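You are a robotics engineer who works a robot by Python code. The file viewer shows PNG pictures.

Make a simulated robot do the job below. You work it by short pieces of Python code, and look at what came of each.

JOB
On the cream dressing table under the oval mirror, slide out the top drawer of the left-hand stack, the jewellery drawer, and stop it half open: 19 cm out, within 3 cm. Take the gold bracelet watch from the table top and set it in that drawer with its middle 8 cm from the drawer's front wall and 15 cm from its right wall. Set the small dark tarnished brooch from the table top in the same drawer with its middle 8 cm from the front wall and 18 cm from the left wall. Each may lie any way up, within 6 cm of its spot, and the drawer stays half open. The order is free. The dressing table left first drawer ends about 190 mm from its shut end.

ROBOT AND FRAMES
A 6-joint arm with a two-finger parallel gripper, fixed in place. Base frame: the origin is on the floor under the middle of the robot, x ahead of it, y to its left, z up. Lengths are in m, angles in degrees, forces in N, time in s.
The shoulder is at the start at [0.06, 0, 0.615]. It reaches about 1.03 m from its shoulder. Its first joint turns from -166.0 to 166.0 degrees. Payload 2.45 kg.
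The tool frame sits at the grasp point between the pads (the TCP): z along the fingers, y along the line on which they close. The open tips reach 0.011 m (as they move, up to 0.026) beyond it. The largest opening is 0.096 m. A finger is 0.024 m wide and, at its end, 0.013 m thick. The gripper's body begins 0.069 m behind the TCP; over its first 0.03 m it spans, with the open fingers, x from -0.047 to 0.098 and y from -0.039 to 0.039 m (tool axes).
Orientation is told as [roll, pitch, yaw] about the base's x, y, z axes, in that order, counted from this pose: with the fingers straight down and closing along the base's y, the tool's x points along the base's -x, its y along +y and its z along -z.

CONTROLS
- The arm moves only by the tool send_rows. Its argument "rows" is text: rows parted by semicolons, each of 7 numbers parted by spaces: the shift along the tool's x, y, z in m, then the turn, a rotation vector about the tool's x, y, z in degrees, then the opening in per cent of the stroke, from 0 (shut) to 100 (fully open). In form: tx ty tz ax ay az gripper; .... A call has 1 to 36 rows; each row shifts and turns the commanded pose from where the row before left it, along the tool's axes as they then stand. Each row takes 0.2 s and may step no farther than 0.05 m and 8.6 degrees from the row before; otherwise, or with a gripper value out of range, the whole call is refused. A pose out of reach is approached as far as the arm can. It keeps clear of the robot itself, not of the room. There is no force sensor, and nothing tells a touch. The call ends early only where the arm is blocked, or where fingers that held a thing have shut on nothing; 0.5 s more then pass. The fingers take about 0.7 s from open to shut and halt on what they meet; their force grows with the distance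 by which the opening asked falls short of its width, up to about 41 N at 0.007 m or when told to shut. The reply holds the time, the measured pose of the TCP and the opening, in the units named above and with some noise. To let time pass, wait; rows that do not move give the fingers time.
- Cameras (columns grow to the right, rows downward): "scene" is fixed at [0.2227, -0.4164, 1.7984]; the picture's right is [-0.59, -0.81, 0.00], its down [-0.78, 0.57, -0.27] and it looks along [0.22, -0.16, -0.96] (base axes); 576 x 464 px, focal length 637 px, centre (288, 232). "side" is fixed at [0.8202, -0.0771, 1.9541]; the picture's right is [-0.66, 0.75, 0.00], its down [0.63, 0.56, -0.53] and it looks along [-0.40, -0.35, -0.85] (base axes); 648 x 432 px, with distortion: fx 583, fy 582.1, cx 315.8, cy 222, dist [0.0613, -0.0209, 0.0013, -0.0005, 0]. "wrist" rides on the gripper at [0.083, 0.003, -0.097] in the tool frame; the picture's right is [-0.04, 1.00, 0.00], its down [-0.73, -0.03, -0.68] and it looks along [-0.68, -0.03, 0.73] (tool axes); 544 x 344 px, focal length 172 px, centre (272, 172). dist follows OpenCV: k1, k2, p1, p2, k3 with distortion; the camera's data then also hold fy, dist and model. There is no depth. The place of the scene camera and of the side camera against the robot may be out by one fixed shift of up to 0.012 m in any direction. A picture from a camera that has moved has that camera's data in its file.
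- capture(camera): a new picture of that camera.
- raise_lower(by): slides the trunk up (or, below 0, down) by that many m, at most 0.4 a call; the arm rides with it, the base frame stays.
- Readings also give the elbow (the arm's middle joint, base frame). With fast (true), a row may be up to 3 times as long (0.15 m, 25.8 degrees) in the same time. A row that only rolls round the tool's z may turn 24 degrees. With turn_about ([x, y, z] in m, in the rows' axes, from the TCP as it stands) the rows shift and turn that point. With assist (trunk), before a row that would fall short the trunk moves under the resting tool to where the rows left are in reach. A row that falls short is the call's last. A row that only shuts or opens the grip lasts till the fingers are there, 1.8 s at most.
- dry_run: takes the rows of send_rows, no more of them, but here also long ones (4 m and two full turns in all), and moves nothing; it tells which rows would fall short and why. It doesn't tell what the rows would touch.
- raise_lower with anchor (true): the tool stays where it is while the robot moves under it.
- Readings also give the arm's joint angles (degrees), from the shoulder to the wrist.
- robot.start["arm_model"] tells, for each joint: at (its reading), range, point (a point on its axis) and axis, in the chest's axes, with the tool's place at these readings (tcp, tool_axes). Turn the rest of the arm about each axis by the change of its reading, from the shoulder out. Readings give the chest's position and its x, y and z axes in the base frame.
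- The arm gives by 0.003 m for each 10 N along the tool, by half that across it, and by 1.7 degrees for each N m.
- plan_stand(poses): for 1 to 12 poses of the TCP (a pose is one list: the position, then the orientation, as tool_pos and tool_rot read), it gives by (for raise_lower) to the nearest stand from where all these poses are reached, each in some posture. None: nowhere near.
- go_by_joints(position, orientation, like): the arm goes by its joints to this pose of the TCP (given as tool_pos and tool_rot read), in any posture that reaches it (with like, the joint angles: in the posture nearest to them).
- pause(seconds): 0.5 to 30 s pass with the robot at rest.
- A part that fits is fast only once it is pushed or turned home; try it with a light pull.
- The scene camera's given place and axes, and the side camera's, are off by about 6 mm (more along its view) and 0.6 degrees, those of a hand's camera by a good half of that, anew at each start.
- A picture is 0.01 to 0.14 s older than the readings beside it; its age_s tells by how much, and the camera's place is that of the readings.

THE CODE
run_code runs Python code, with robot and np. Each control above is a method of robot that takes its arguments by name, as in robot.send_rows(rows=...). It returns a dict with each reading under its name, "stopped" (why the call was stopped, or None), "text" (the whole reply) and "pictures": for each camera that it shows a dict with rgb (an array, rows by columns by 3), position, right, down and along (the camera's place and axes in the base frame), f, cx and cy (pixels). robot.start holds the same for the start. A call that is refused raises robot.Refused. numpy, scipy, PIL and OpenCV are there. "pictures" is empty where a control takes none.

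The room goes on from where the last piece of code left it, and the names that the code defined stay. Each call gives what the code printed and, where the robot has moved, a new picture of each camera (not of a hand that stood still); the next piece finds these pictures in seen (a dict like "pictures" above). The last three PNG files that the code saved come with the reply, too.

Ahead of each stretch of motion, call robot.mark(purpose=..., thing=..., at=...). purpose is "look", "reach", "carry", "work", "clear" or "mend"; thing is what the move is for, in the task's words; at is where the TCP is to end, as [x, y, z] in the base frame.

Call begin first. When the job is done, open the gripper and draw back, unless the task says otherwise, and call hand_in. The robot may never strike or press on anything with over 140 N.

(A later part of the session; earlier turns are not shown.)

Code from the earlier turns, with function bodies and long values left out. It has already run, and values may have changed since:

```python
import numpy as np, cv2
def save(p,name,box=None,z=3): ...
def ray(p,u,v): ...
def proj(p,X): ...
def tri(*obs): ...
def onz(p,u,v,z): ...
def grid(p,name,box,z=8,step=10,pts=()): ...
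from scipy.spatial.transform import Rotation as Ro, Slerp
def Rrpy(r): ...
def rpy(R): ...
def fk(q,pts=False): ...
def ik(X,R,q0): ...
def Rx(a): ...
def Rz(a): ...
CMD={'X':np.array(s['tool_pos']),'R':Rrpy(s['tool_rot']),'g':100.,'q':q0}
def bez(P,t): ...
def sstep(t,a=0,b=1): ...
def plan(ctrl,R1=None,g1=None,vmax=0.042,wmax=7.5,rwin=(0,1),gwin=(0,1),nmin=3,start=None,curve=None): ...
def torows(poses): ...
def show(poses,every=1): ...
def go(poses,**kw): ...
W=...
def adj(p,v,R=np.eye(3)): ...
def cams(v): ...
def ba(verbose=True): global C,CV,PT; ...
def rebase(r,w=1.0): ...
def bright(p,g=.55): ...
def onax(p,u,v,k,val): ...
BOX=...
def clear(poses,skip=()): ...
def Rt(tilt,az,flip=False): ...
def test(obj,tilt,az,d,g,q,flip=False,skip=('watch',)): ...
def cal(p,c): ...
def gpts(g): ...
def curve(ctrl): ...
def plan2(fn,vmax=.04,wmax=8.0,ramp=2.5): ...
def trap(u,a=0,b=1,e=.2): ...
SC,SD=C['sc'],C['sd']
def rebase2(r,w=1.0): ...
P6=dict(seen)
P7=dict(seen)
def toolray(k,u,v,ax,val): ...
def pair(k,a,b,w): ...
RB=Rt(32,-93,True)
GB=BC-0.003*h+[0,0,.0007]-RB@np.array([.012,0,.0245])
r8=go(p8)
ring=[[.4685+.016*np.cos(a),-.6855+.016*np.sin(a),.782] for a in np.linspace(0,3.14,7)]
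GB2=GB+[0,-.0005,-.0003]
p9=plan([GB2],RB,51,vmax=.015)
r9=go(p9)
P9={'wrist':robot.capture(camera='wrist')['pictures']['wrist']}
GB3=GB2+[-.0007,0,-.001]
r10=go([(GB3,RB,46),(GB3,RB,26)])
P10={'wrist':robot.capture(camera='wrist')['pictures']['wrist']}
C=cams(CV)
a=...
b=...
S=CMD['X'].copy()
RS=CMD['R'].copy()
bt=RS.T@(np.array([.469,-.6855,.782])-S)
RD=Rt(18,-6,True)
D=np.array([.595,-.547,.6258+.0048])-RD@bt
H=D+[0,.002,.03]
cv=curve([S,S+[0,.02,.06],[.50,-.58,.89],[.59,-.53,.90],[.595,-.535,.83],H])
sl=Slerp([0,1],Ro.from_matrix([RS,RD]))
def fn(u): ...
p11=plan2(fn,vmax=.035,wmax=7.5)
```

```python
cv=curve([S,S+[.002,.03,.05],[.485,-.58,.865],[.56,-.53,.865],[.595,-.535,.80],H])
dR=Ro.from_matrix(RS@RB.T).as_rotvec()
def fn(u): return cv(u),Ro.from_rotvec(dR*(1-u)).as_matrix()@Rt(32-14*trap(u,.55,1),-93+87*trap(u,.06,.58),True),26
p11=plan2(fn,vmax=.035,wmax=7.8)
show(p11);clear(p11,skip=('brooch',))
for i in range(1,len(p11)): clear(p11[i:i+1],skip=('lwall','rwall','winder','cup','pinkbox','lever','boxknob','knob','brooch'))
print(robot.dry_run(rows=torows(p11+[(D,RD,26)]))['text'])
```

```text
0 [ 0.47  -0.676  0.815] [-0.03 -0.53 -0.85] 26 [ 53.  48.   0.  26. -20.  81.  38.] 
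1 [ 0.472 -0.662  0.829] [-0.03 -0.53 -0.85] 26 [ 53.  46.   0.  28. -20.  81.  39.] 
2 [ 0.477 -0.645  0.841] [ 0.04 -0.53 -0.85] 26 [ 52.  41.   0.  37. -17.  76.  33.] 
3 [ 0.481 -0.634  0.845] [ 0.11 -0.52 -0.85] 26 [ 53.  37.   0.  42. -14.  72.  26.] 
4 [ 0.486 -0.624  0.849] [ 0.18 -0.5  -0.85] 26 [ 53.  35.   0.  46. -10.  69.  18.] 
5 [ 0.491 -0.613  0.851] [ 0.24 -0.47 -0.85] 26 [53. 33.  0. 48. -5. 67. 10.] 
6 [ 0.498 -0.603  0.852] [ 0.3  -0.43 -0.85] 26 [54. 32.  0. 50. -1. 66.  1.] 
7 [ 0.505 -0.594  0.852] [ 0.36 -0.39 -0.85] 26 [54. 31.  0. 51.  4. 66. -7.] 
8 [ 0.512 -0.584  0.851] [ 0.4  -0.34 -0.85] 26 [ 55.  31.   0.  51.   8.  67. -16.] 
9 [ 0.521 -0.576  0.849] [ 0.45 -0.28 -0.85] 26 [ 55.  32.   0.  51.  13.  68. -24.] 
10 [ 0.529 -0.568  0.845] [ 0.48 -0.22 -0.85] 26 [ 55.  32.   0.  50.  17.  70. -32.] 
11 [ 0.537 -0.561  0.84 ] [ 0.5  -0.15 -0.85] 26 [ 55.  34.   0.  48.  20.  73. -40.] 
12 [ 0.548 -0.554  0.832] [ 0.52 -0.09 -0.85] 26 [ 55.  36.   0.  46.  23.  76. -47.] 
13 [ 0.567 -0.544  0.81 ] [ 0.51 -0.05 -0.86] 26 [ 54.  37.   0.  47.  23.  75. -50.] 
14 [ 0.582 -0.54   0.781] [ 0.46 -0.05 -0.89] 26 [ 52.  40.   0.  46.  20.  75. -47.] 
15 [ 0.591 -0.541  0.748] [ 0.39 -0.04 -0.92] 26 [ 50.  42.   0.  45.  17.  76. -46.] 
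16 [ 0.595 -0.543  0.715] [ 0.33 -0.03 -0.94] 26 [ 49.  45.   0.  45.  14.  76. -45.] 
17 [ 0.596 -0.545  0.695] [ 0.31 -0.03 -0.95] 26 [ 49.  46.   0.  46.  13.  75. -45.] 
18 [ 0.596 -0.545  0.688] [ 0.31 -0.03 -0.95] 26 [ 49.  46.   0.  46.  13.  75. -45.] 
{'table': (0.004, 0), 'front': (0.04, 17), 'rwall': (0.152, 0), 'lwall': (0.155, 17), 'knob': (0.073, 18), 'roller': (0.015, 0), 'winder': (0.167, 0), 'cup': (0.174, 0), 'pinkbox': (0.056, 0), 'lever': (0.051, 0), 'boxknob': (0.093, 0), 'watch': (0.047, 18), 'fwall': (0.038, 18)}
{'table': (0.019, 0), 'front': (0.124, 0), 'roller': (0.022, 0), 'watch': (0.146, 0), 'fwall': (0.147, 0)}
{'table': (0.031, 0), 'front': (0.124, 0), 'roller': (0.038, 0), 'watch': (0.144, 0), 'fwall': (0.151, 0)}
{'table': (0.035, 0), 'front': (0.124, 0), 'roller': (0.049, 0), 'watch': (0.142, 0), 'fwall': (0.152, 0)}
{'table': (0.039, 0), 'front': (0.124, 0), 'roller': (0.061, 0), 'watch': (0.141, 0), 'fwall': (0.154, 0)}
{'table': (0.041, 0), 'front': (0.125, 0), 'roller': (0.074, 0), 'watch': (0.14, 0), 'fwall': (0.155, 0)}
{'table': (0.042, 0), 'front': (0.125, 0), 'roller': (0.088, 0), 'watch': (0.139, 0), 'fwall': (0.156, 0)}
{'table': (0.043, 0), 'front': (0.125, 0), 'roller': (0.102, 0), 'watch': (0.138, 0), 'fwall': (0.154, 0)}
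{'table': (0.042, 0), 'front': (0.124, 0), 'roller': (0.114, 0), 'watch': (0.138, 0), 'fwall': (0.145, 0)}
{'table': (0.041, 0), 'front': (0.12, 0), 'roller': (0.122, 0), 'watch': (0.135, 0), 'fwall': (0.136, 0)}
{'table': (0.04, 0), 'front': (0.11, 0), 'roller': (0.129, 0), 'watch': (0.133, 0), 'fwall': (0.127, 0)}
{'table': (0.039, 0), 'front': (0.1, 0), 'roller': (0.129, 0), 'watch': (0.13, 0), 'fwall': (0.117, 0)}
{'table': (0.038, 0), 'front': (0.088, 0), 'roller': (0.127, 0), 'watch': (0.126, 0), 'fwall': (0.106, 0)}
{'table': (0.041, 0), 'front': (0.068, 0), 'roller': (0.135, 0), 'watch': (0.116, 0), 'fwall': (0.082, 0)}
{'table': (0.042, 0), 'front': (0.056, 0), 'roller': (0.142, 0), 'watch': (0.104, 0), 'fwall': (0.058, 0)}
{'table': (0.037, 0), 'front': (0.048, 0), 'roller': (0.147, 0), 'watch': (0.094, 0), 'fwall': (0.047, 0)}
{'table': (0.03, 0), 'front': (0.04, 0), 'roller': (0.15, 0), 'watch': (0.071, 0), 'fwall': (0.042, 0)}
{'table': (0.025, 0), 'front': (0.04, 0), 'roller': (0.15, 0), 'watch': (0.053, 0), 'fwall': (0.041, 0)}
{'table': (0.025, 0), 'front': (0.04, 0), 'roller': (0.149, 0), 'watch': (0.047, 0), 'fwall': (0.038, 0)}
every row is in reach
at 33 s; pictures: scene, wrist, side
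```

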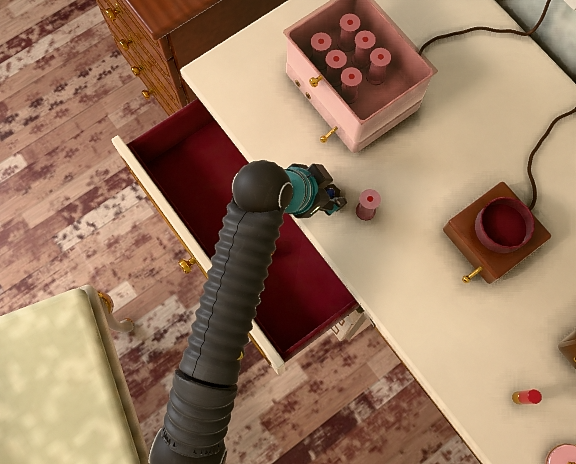

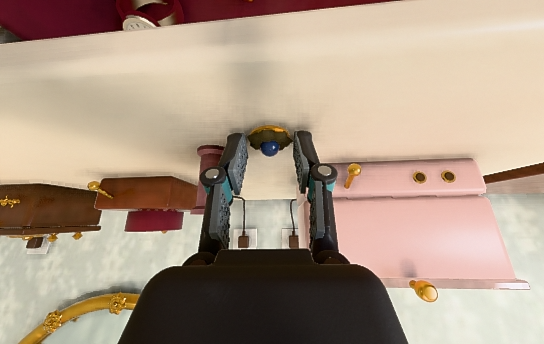

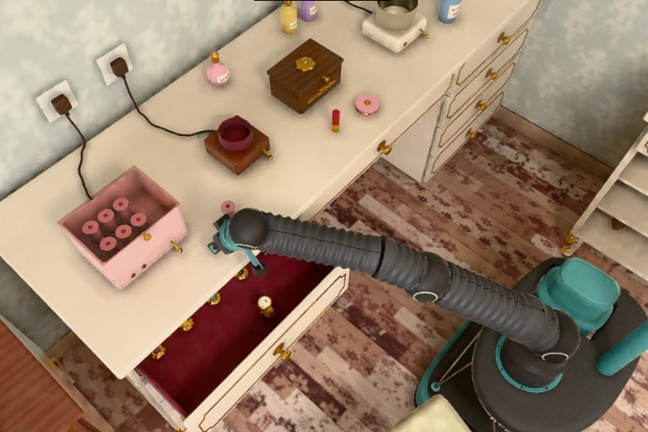

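```python
robot.mark(purpose="carry",thing="small dark tarnished brooch",at=D.round(3).tolist())
r11=go(p11)
```

```text
clock: 37.2
tool_pos: [0.5951, -0.544, 0.6881]
tool_rot: [0.1, -18.1, -5.9]
grip_width: 0.0398
joint angles: [49.0, 46.0, 0.0, 46.4, 12.9, 74.6, -45.1]
elbow: [0.2753, -0.2485, 0.875]
joints allow a turn about the tool's z of: [210.0, -120.0]
trunk travel left (down, up): [-0.15, 0.0]
chest position: [0.0007, -0.0009, 0.6142]
chest axes: [[1.0, 0.0, -0.0001], [0.0, 1.0, 0.0003], [0.0001, -0.0003, 1.0]]
stopped None err [-0.001   0.0011  0.0001] [ 0.08 -0.11  0.13]
at 37 s; pictures: scene, wrist, side
```

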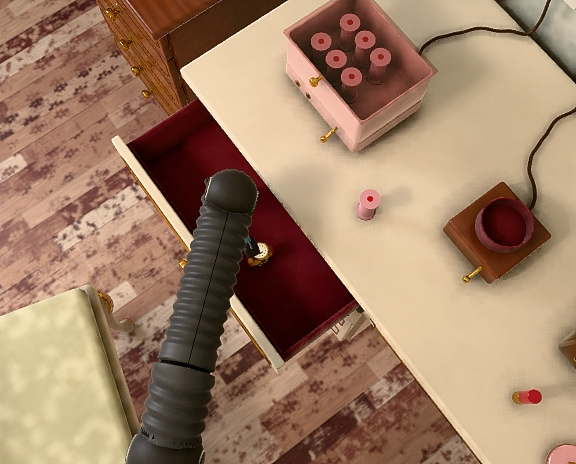

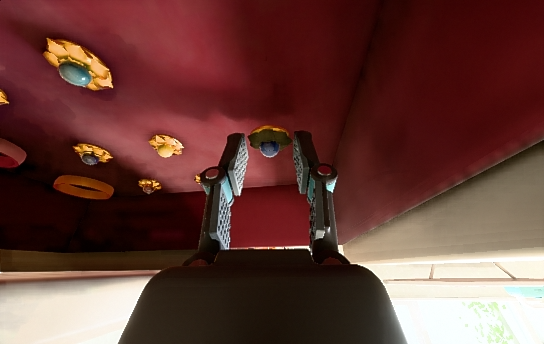

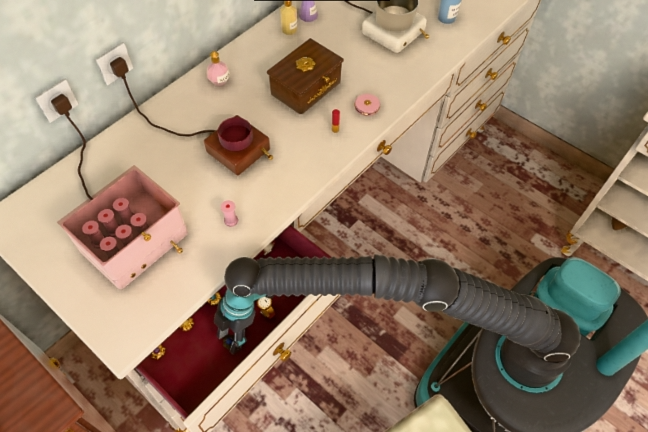

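```python
rebase2(r11,.8)
D2=D+[0,0,-.0015]
p12=plan([D2],RD,26,vmax=.012)
r12=go(p12)
robot.mark(purpose="clear",thing="small dark tarnished brooch",at=[0.50,-0.42,0.89])
r12=go([(D2,RD,56)])
```

```text
clock: 38.7
tool_pos: [0.5965, -0.5474, 0.6587]
tool_rot: [0.0, -18.3, -5.9]
grip_width: 0.0398
joint angles: [49.2, 46.4, 0.0, 50.2, 13.3, 70.4, -46.3]
elbow: [0.2727, -0.249, 0.8751]
joints allow a turn about the tool's z of: [210.0, -120.0]
trunk travel left (down, up): [-0.15, 0.0]
chest position: [0.0006, -0.0008, 0.6143]
chest axes: [[1.0, 0.0, 0.0], [0.0, 1.0, 0.0001], [0.0, -0.0001, 1.0]]
stopped None err [ 0.0004 -0.0003  0.0022] [-0.03 -0.3   0.1 ]
clock: 39.7
tool_pos: [0.5961, -0.5489, 0.6567]
tool_rot: [-0.4, -18.1, -5.9]
grip_width: 0.0541
joint angles: [49.1, 46.3, 0.0, 50.5, 12.8, 70.0, -46.2]
elbow: [0.2747, -0.2495, 0.874]
joints allow a turn about the tool's z of: [210.0, -120.0]
trunk travel left (down, up): [-0.15, 0.0]
chest position: [0.0007, -0.0008, 0.6142]
chest axes: [[1.0, 0.0, -0.0001], [0.0, 1.0, 0.0002], [0.0001, -0.0002, 1.0]]
stopped None err [-0.     -0.0018  0.0002] [-0.39 -0.06 -0.02]
at 40 s; pictures: scene, wrist, side
```

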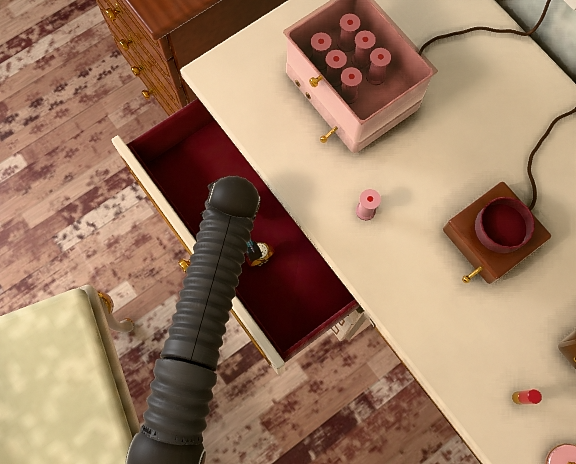

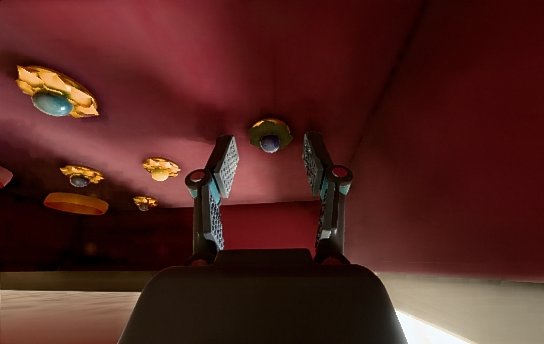

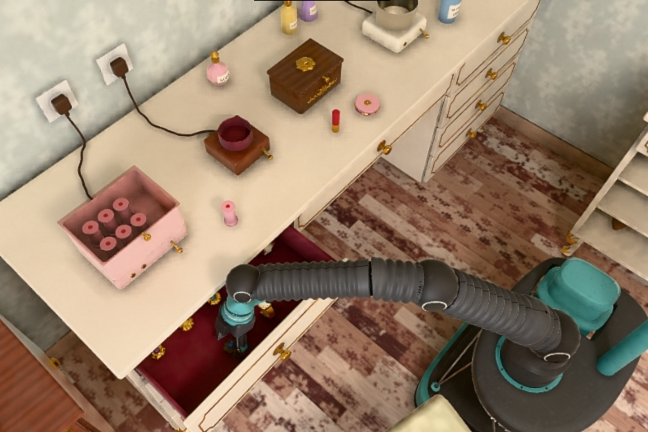

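```python
rebase2(r12,.8)
S=CMD['X'].copy();RS=CMD['R'].copy()
Z=np.array([.46,-.36,.90])
cv=curve([S,S+[-.005,0,.09],[.57,-.54,.85],[.53,-.49,.90],Z])
sl=Slerp([0,1],Ro.from_matrix([RS,Rt(26,-12,True)]))
def fn(u): return cv(u),sl(sstep(u,.1,.7)).as_matrix(),56+44*sstep(u,.55,.9)
p13=plan2(fn,vmax=.04)
show(p13);clear(p13,skip=('brooch',))
d=robot.dry_run(rows=torows(p13))['text'];print(d)
mn=min(np.linalg.norm(np.maximum(0,np.maximum(BOX[k][0]-(X+gpts(g)@R.T),(X+gpts(g)@R.T)-BOX[k][1])),axis=1).min() for X,R,g in p13 for k in('front','table','watch','fwall'))
if 'every row' in d and mn>.012:
    robot.mark(purpose="clear",thing="jewellery drawer",at=Z.tolist())
    r13=go(p13)
```

```text
0 [ 0.596 -0.549  0.664] [ 0.31 -0.04 -0.95] 56 [ 49.  46.   0.  50.  13.  71. -46.] 
1 [ 0.594 -0.548  0.686] [ 0.31 -0.04 -0.95] 56 [ 49.  46.   0.  47.  13.  74. -45.] 
2 [ 0.589 -0.546  0.722] [ 0.31 -0.04 -0.95] 56 [ 49.  45.   0.  42.  12.  79. -44.] 
3 [ 0.583 -0.542  0.758] [ 0.33 -0.05 -0.94] 56 [ 50.  44.   0.  40.  13.  82. -43.] 
4 [ 0.573 -0.534  0.793] [ 0.36 -0.06 -0.93] 56 [ 50.  41.   0.  40.  14.  83. -42.] 
5 [ 0.561 -0.52   0.825] [ 0.39 -0.07 -0.92] 56 [ 51.  37.   0.  43.  15.  82. -40.] 
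6 [ 0.546 -0.502  0.852] [ 0.41 -0.08 -0.91] 56 [ 51.  32.   0.  48.  16.  81. -40.] 
7 [ 0.529 -0.477  0.873] [ 0.43 -0.09 -0.9 ] 63 [ 51.  26.   0.  55.  16.  79. -39.] 
8 [ 0.511 -0.448  0.887] [ 0.43 -0.09 -0.9 ] 80 [ 50.  20.   0.  61.  16.  78. -39.] 
9 [ 0.492 -0.418  0.895] [ 0.43 -0.09 -0.9 ] 95 [ 50.  15.   0.  68.  16.  77. -39.] 
10 [ 0.474 -0.386  0.899] [ 0.43 -0.09 -0.9 ] 100 [ 49.   9.   0.  75.  16.  75. -38.] 
11 [ 0.463 -0.366  0.9  ] [ 0.43 -0.09 -0.9 ] 100 [ 48.   6.   0.  79.  16.  74. -38.] 
12 [ 0.46 -0.36  0.9 ] [ 0.43 -0.09 -0.9 ] 100 [ 48.   5.   0.  80.  16.  74. -38.] 
{'table': (0.017, 2), 'front': (0.037, 2), 'rwall': (0.152, 0), 'lwall': (0.152, 0), 'knob': (0.063, 0), 'roller': (0.143, 0), 'winder': (0.287, 2), 'cup': (0.292, 2), 'pinkbox': (0.165, 2), 'lever': (0.133, 1), 'boxknob': (0.149, 2), 'watch': (0.022, 0), 'fwall': (0.03, 1)}
every row is in reach
clock: 42.8
tool_pos: [0.4606, -0.3598, 0.9007]
tool_rot: [0.2, -26.0, -12.5]
grip_width: 0.0958
joint angles: [48.1, 5.2, 0.0, 79.6, 15.7, 74.2, -37.3]
elbow: [0.1109, -0.0578, 1.0222]
joints allow a turn about the tool's z of: [210.0, -130.0]
trunk travel left (down, up): [-0.15, 0.0]
chest position: [0.0006, -0.0008, 0.6142]
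chest axes: [[1.0, 0.0, -0.0001], [0.0, 1.0, 0.0001], [0.0001, -0.0001, 1.0]]
stopped None err [0.0006 0.0002 0.0007] [ 0.18 -0.04 -0.41]
at 43 s; pictures: scene, wrist, side
```

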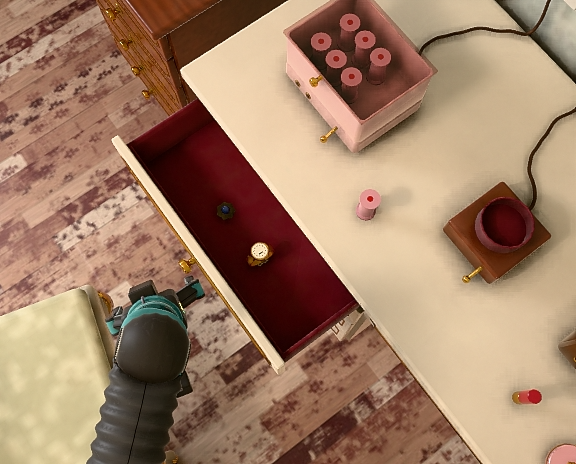

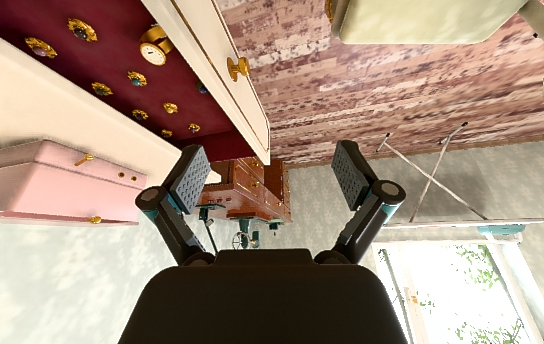

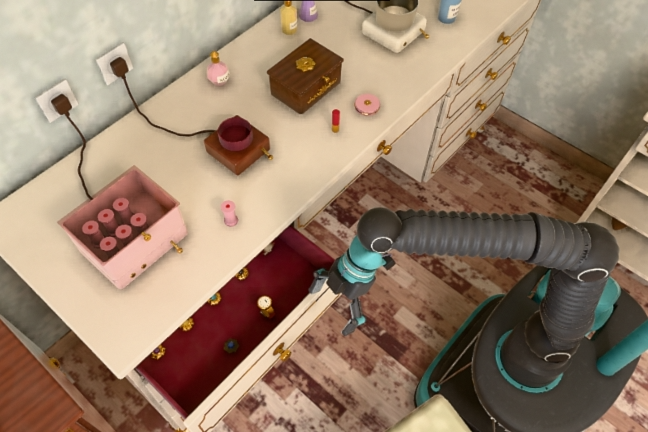

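```python
PF=dict(seen)
def cen(p,u,v,r,f):
    im=p['rgb'][v-r:v+r,u-r:u+r].astype(float);ys,xs=np.nonzero(f(im));return xs.mean()+u-r+.5,ys.mean()+v-r+.5
wh=lambda im: im[...,2]>150; bl=lambda im:(im[...,2]>im[...,0]+3)&(im[...,2]>40)
w,e=tri((SC,*cen(PF['scene'],260,251,11,wh)),(SD,*cen(PF['side'],264,302,8,wh)));print('watch',w,e,'front',-.468-w[1],'right',w[0]-.308)
b,e=tri((SC,*cen(PF['scene'],225,210,9,bl)),(SD,*cen(PF['side'],231,346,7,bl)));print('brooch',b,e,'front',-.468-b[1],'left',.775-b[0])
k=PT['knob1']+[0,.19,0]
grid(bright(cal(PF['scene'],SC),.7),'a.png',(160,180,390,290),6,pts=[k,w,b,PT['roller']])
grid(bright(cal(PF['side'],SD),.7),'b.png',(190,190,320,375),6,pts=[k,w,b,PT['roller']])
```

```text
watch [ 0.4816 -0.5438  0.6885] [0.0, 0.0] front 0.07579999999999992 right 0.17359999999999998
brooch [ 0.5986 -0.5442  0.6389] [0.0001, 0.0001] front 0.07619999999999999 left 0.1764
at 43 s; pictures: a.png, b.png
```

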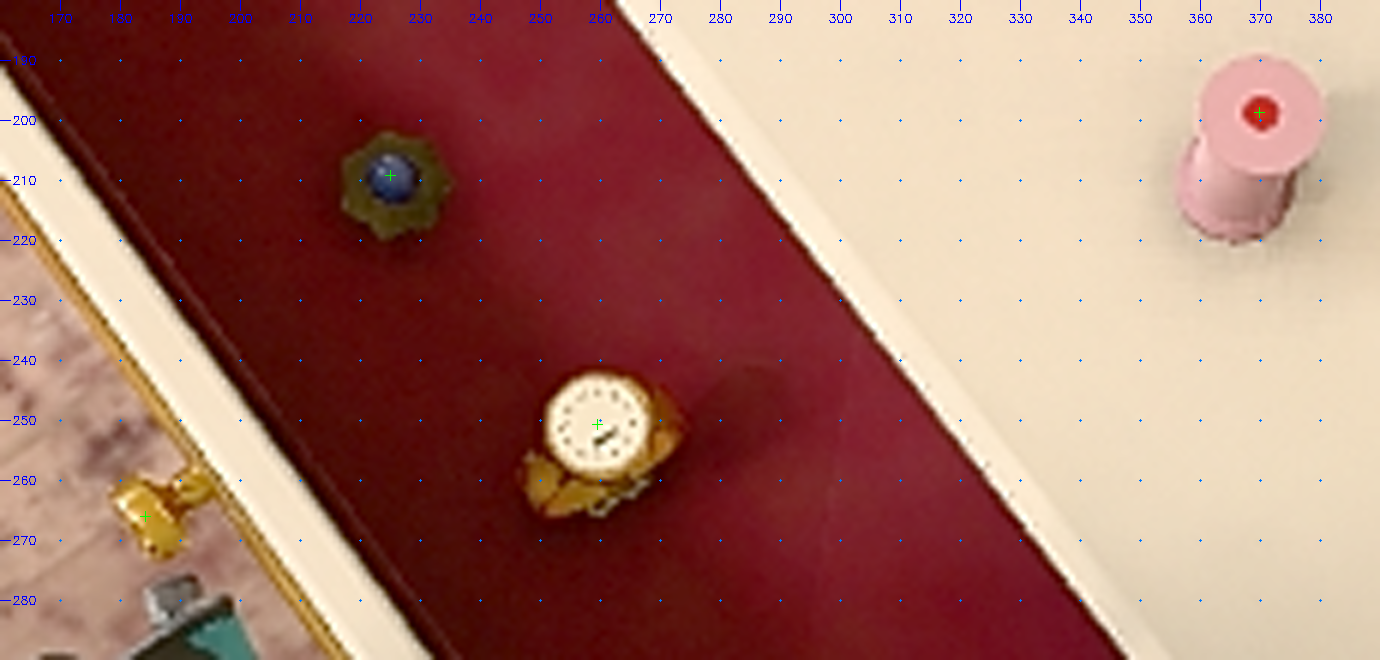

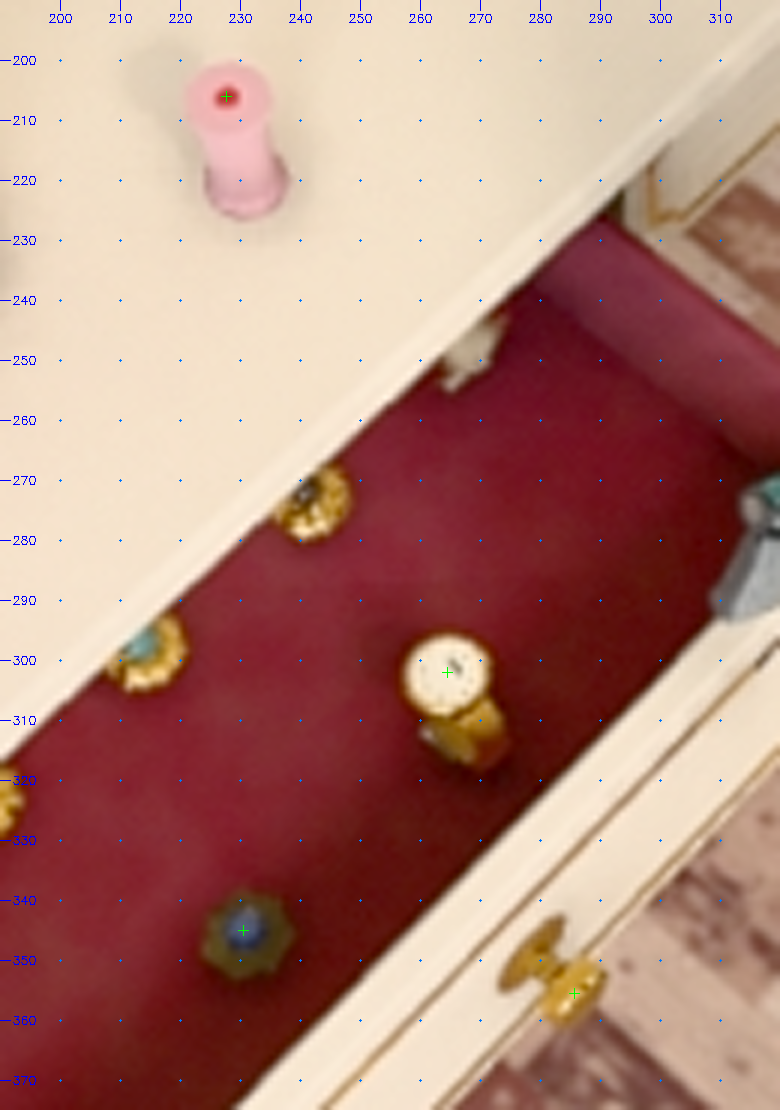

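Request:
hand_in()

```text
Handed in.
```

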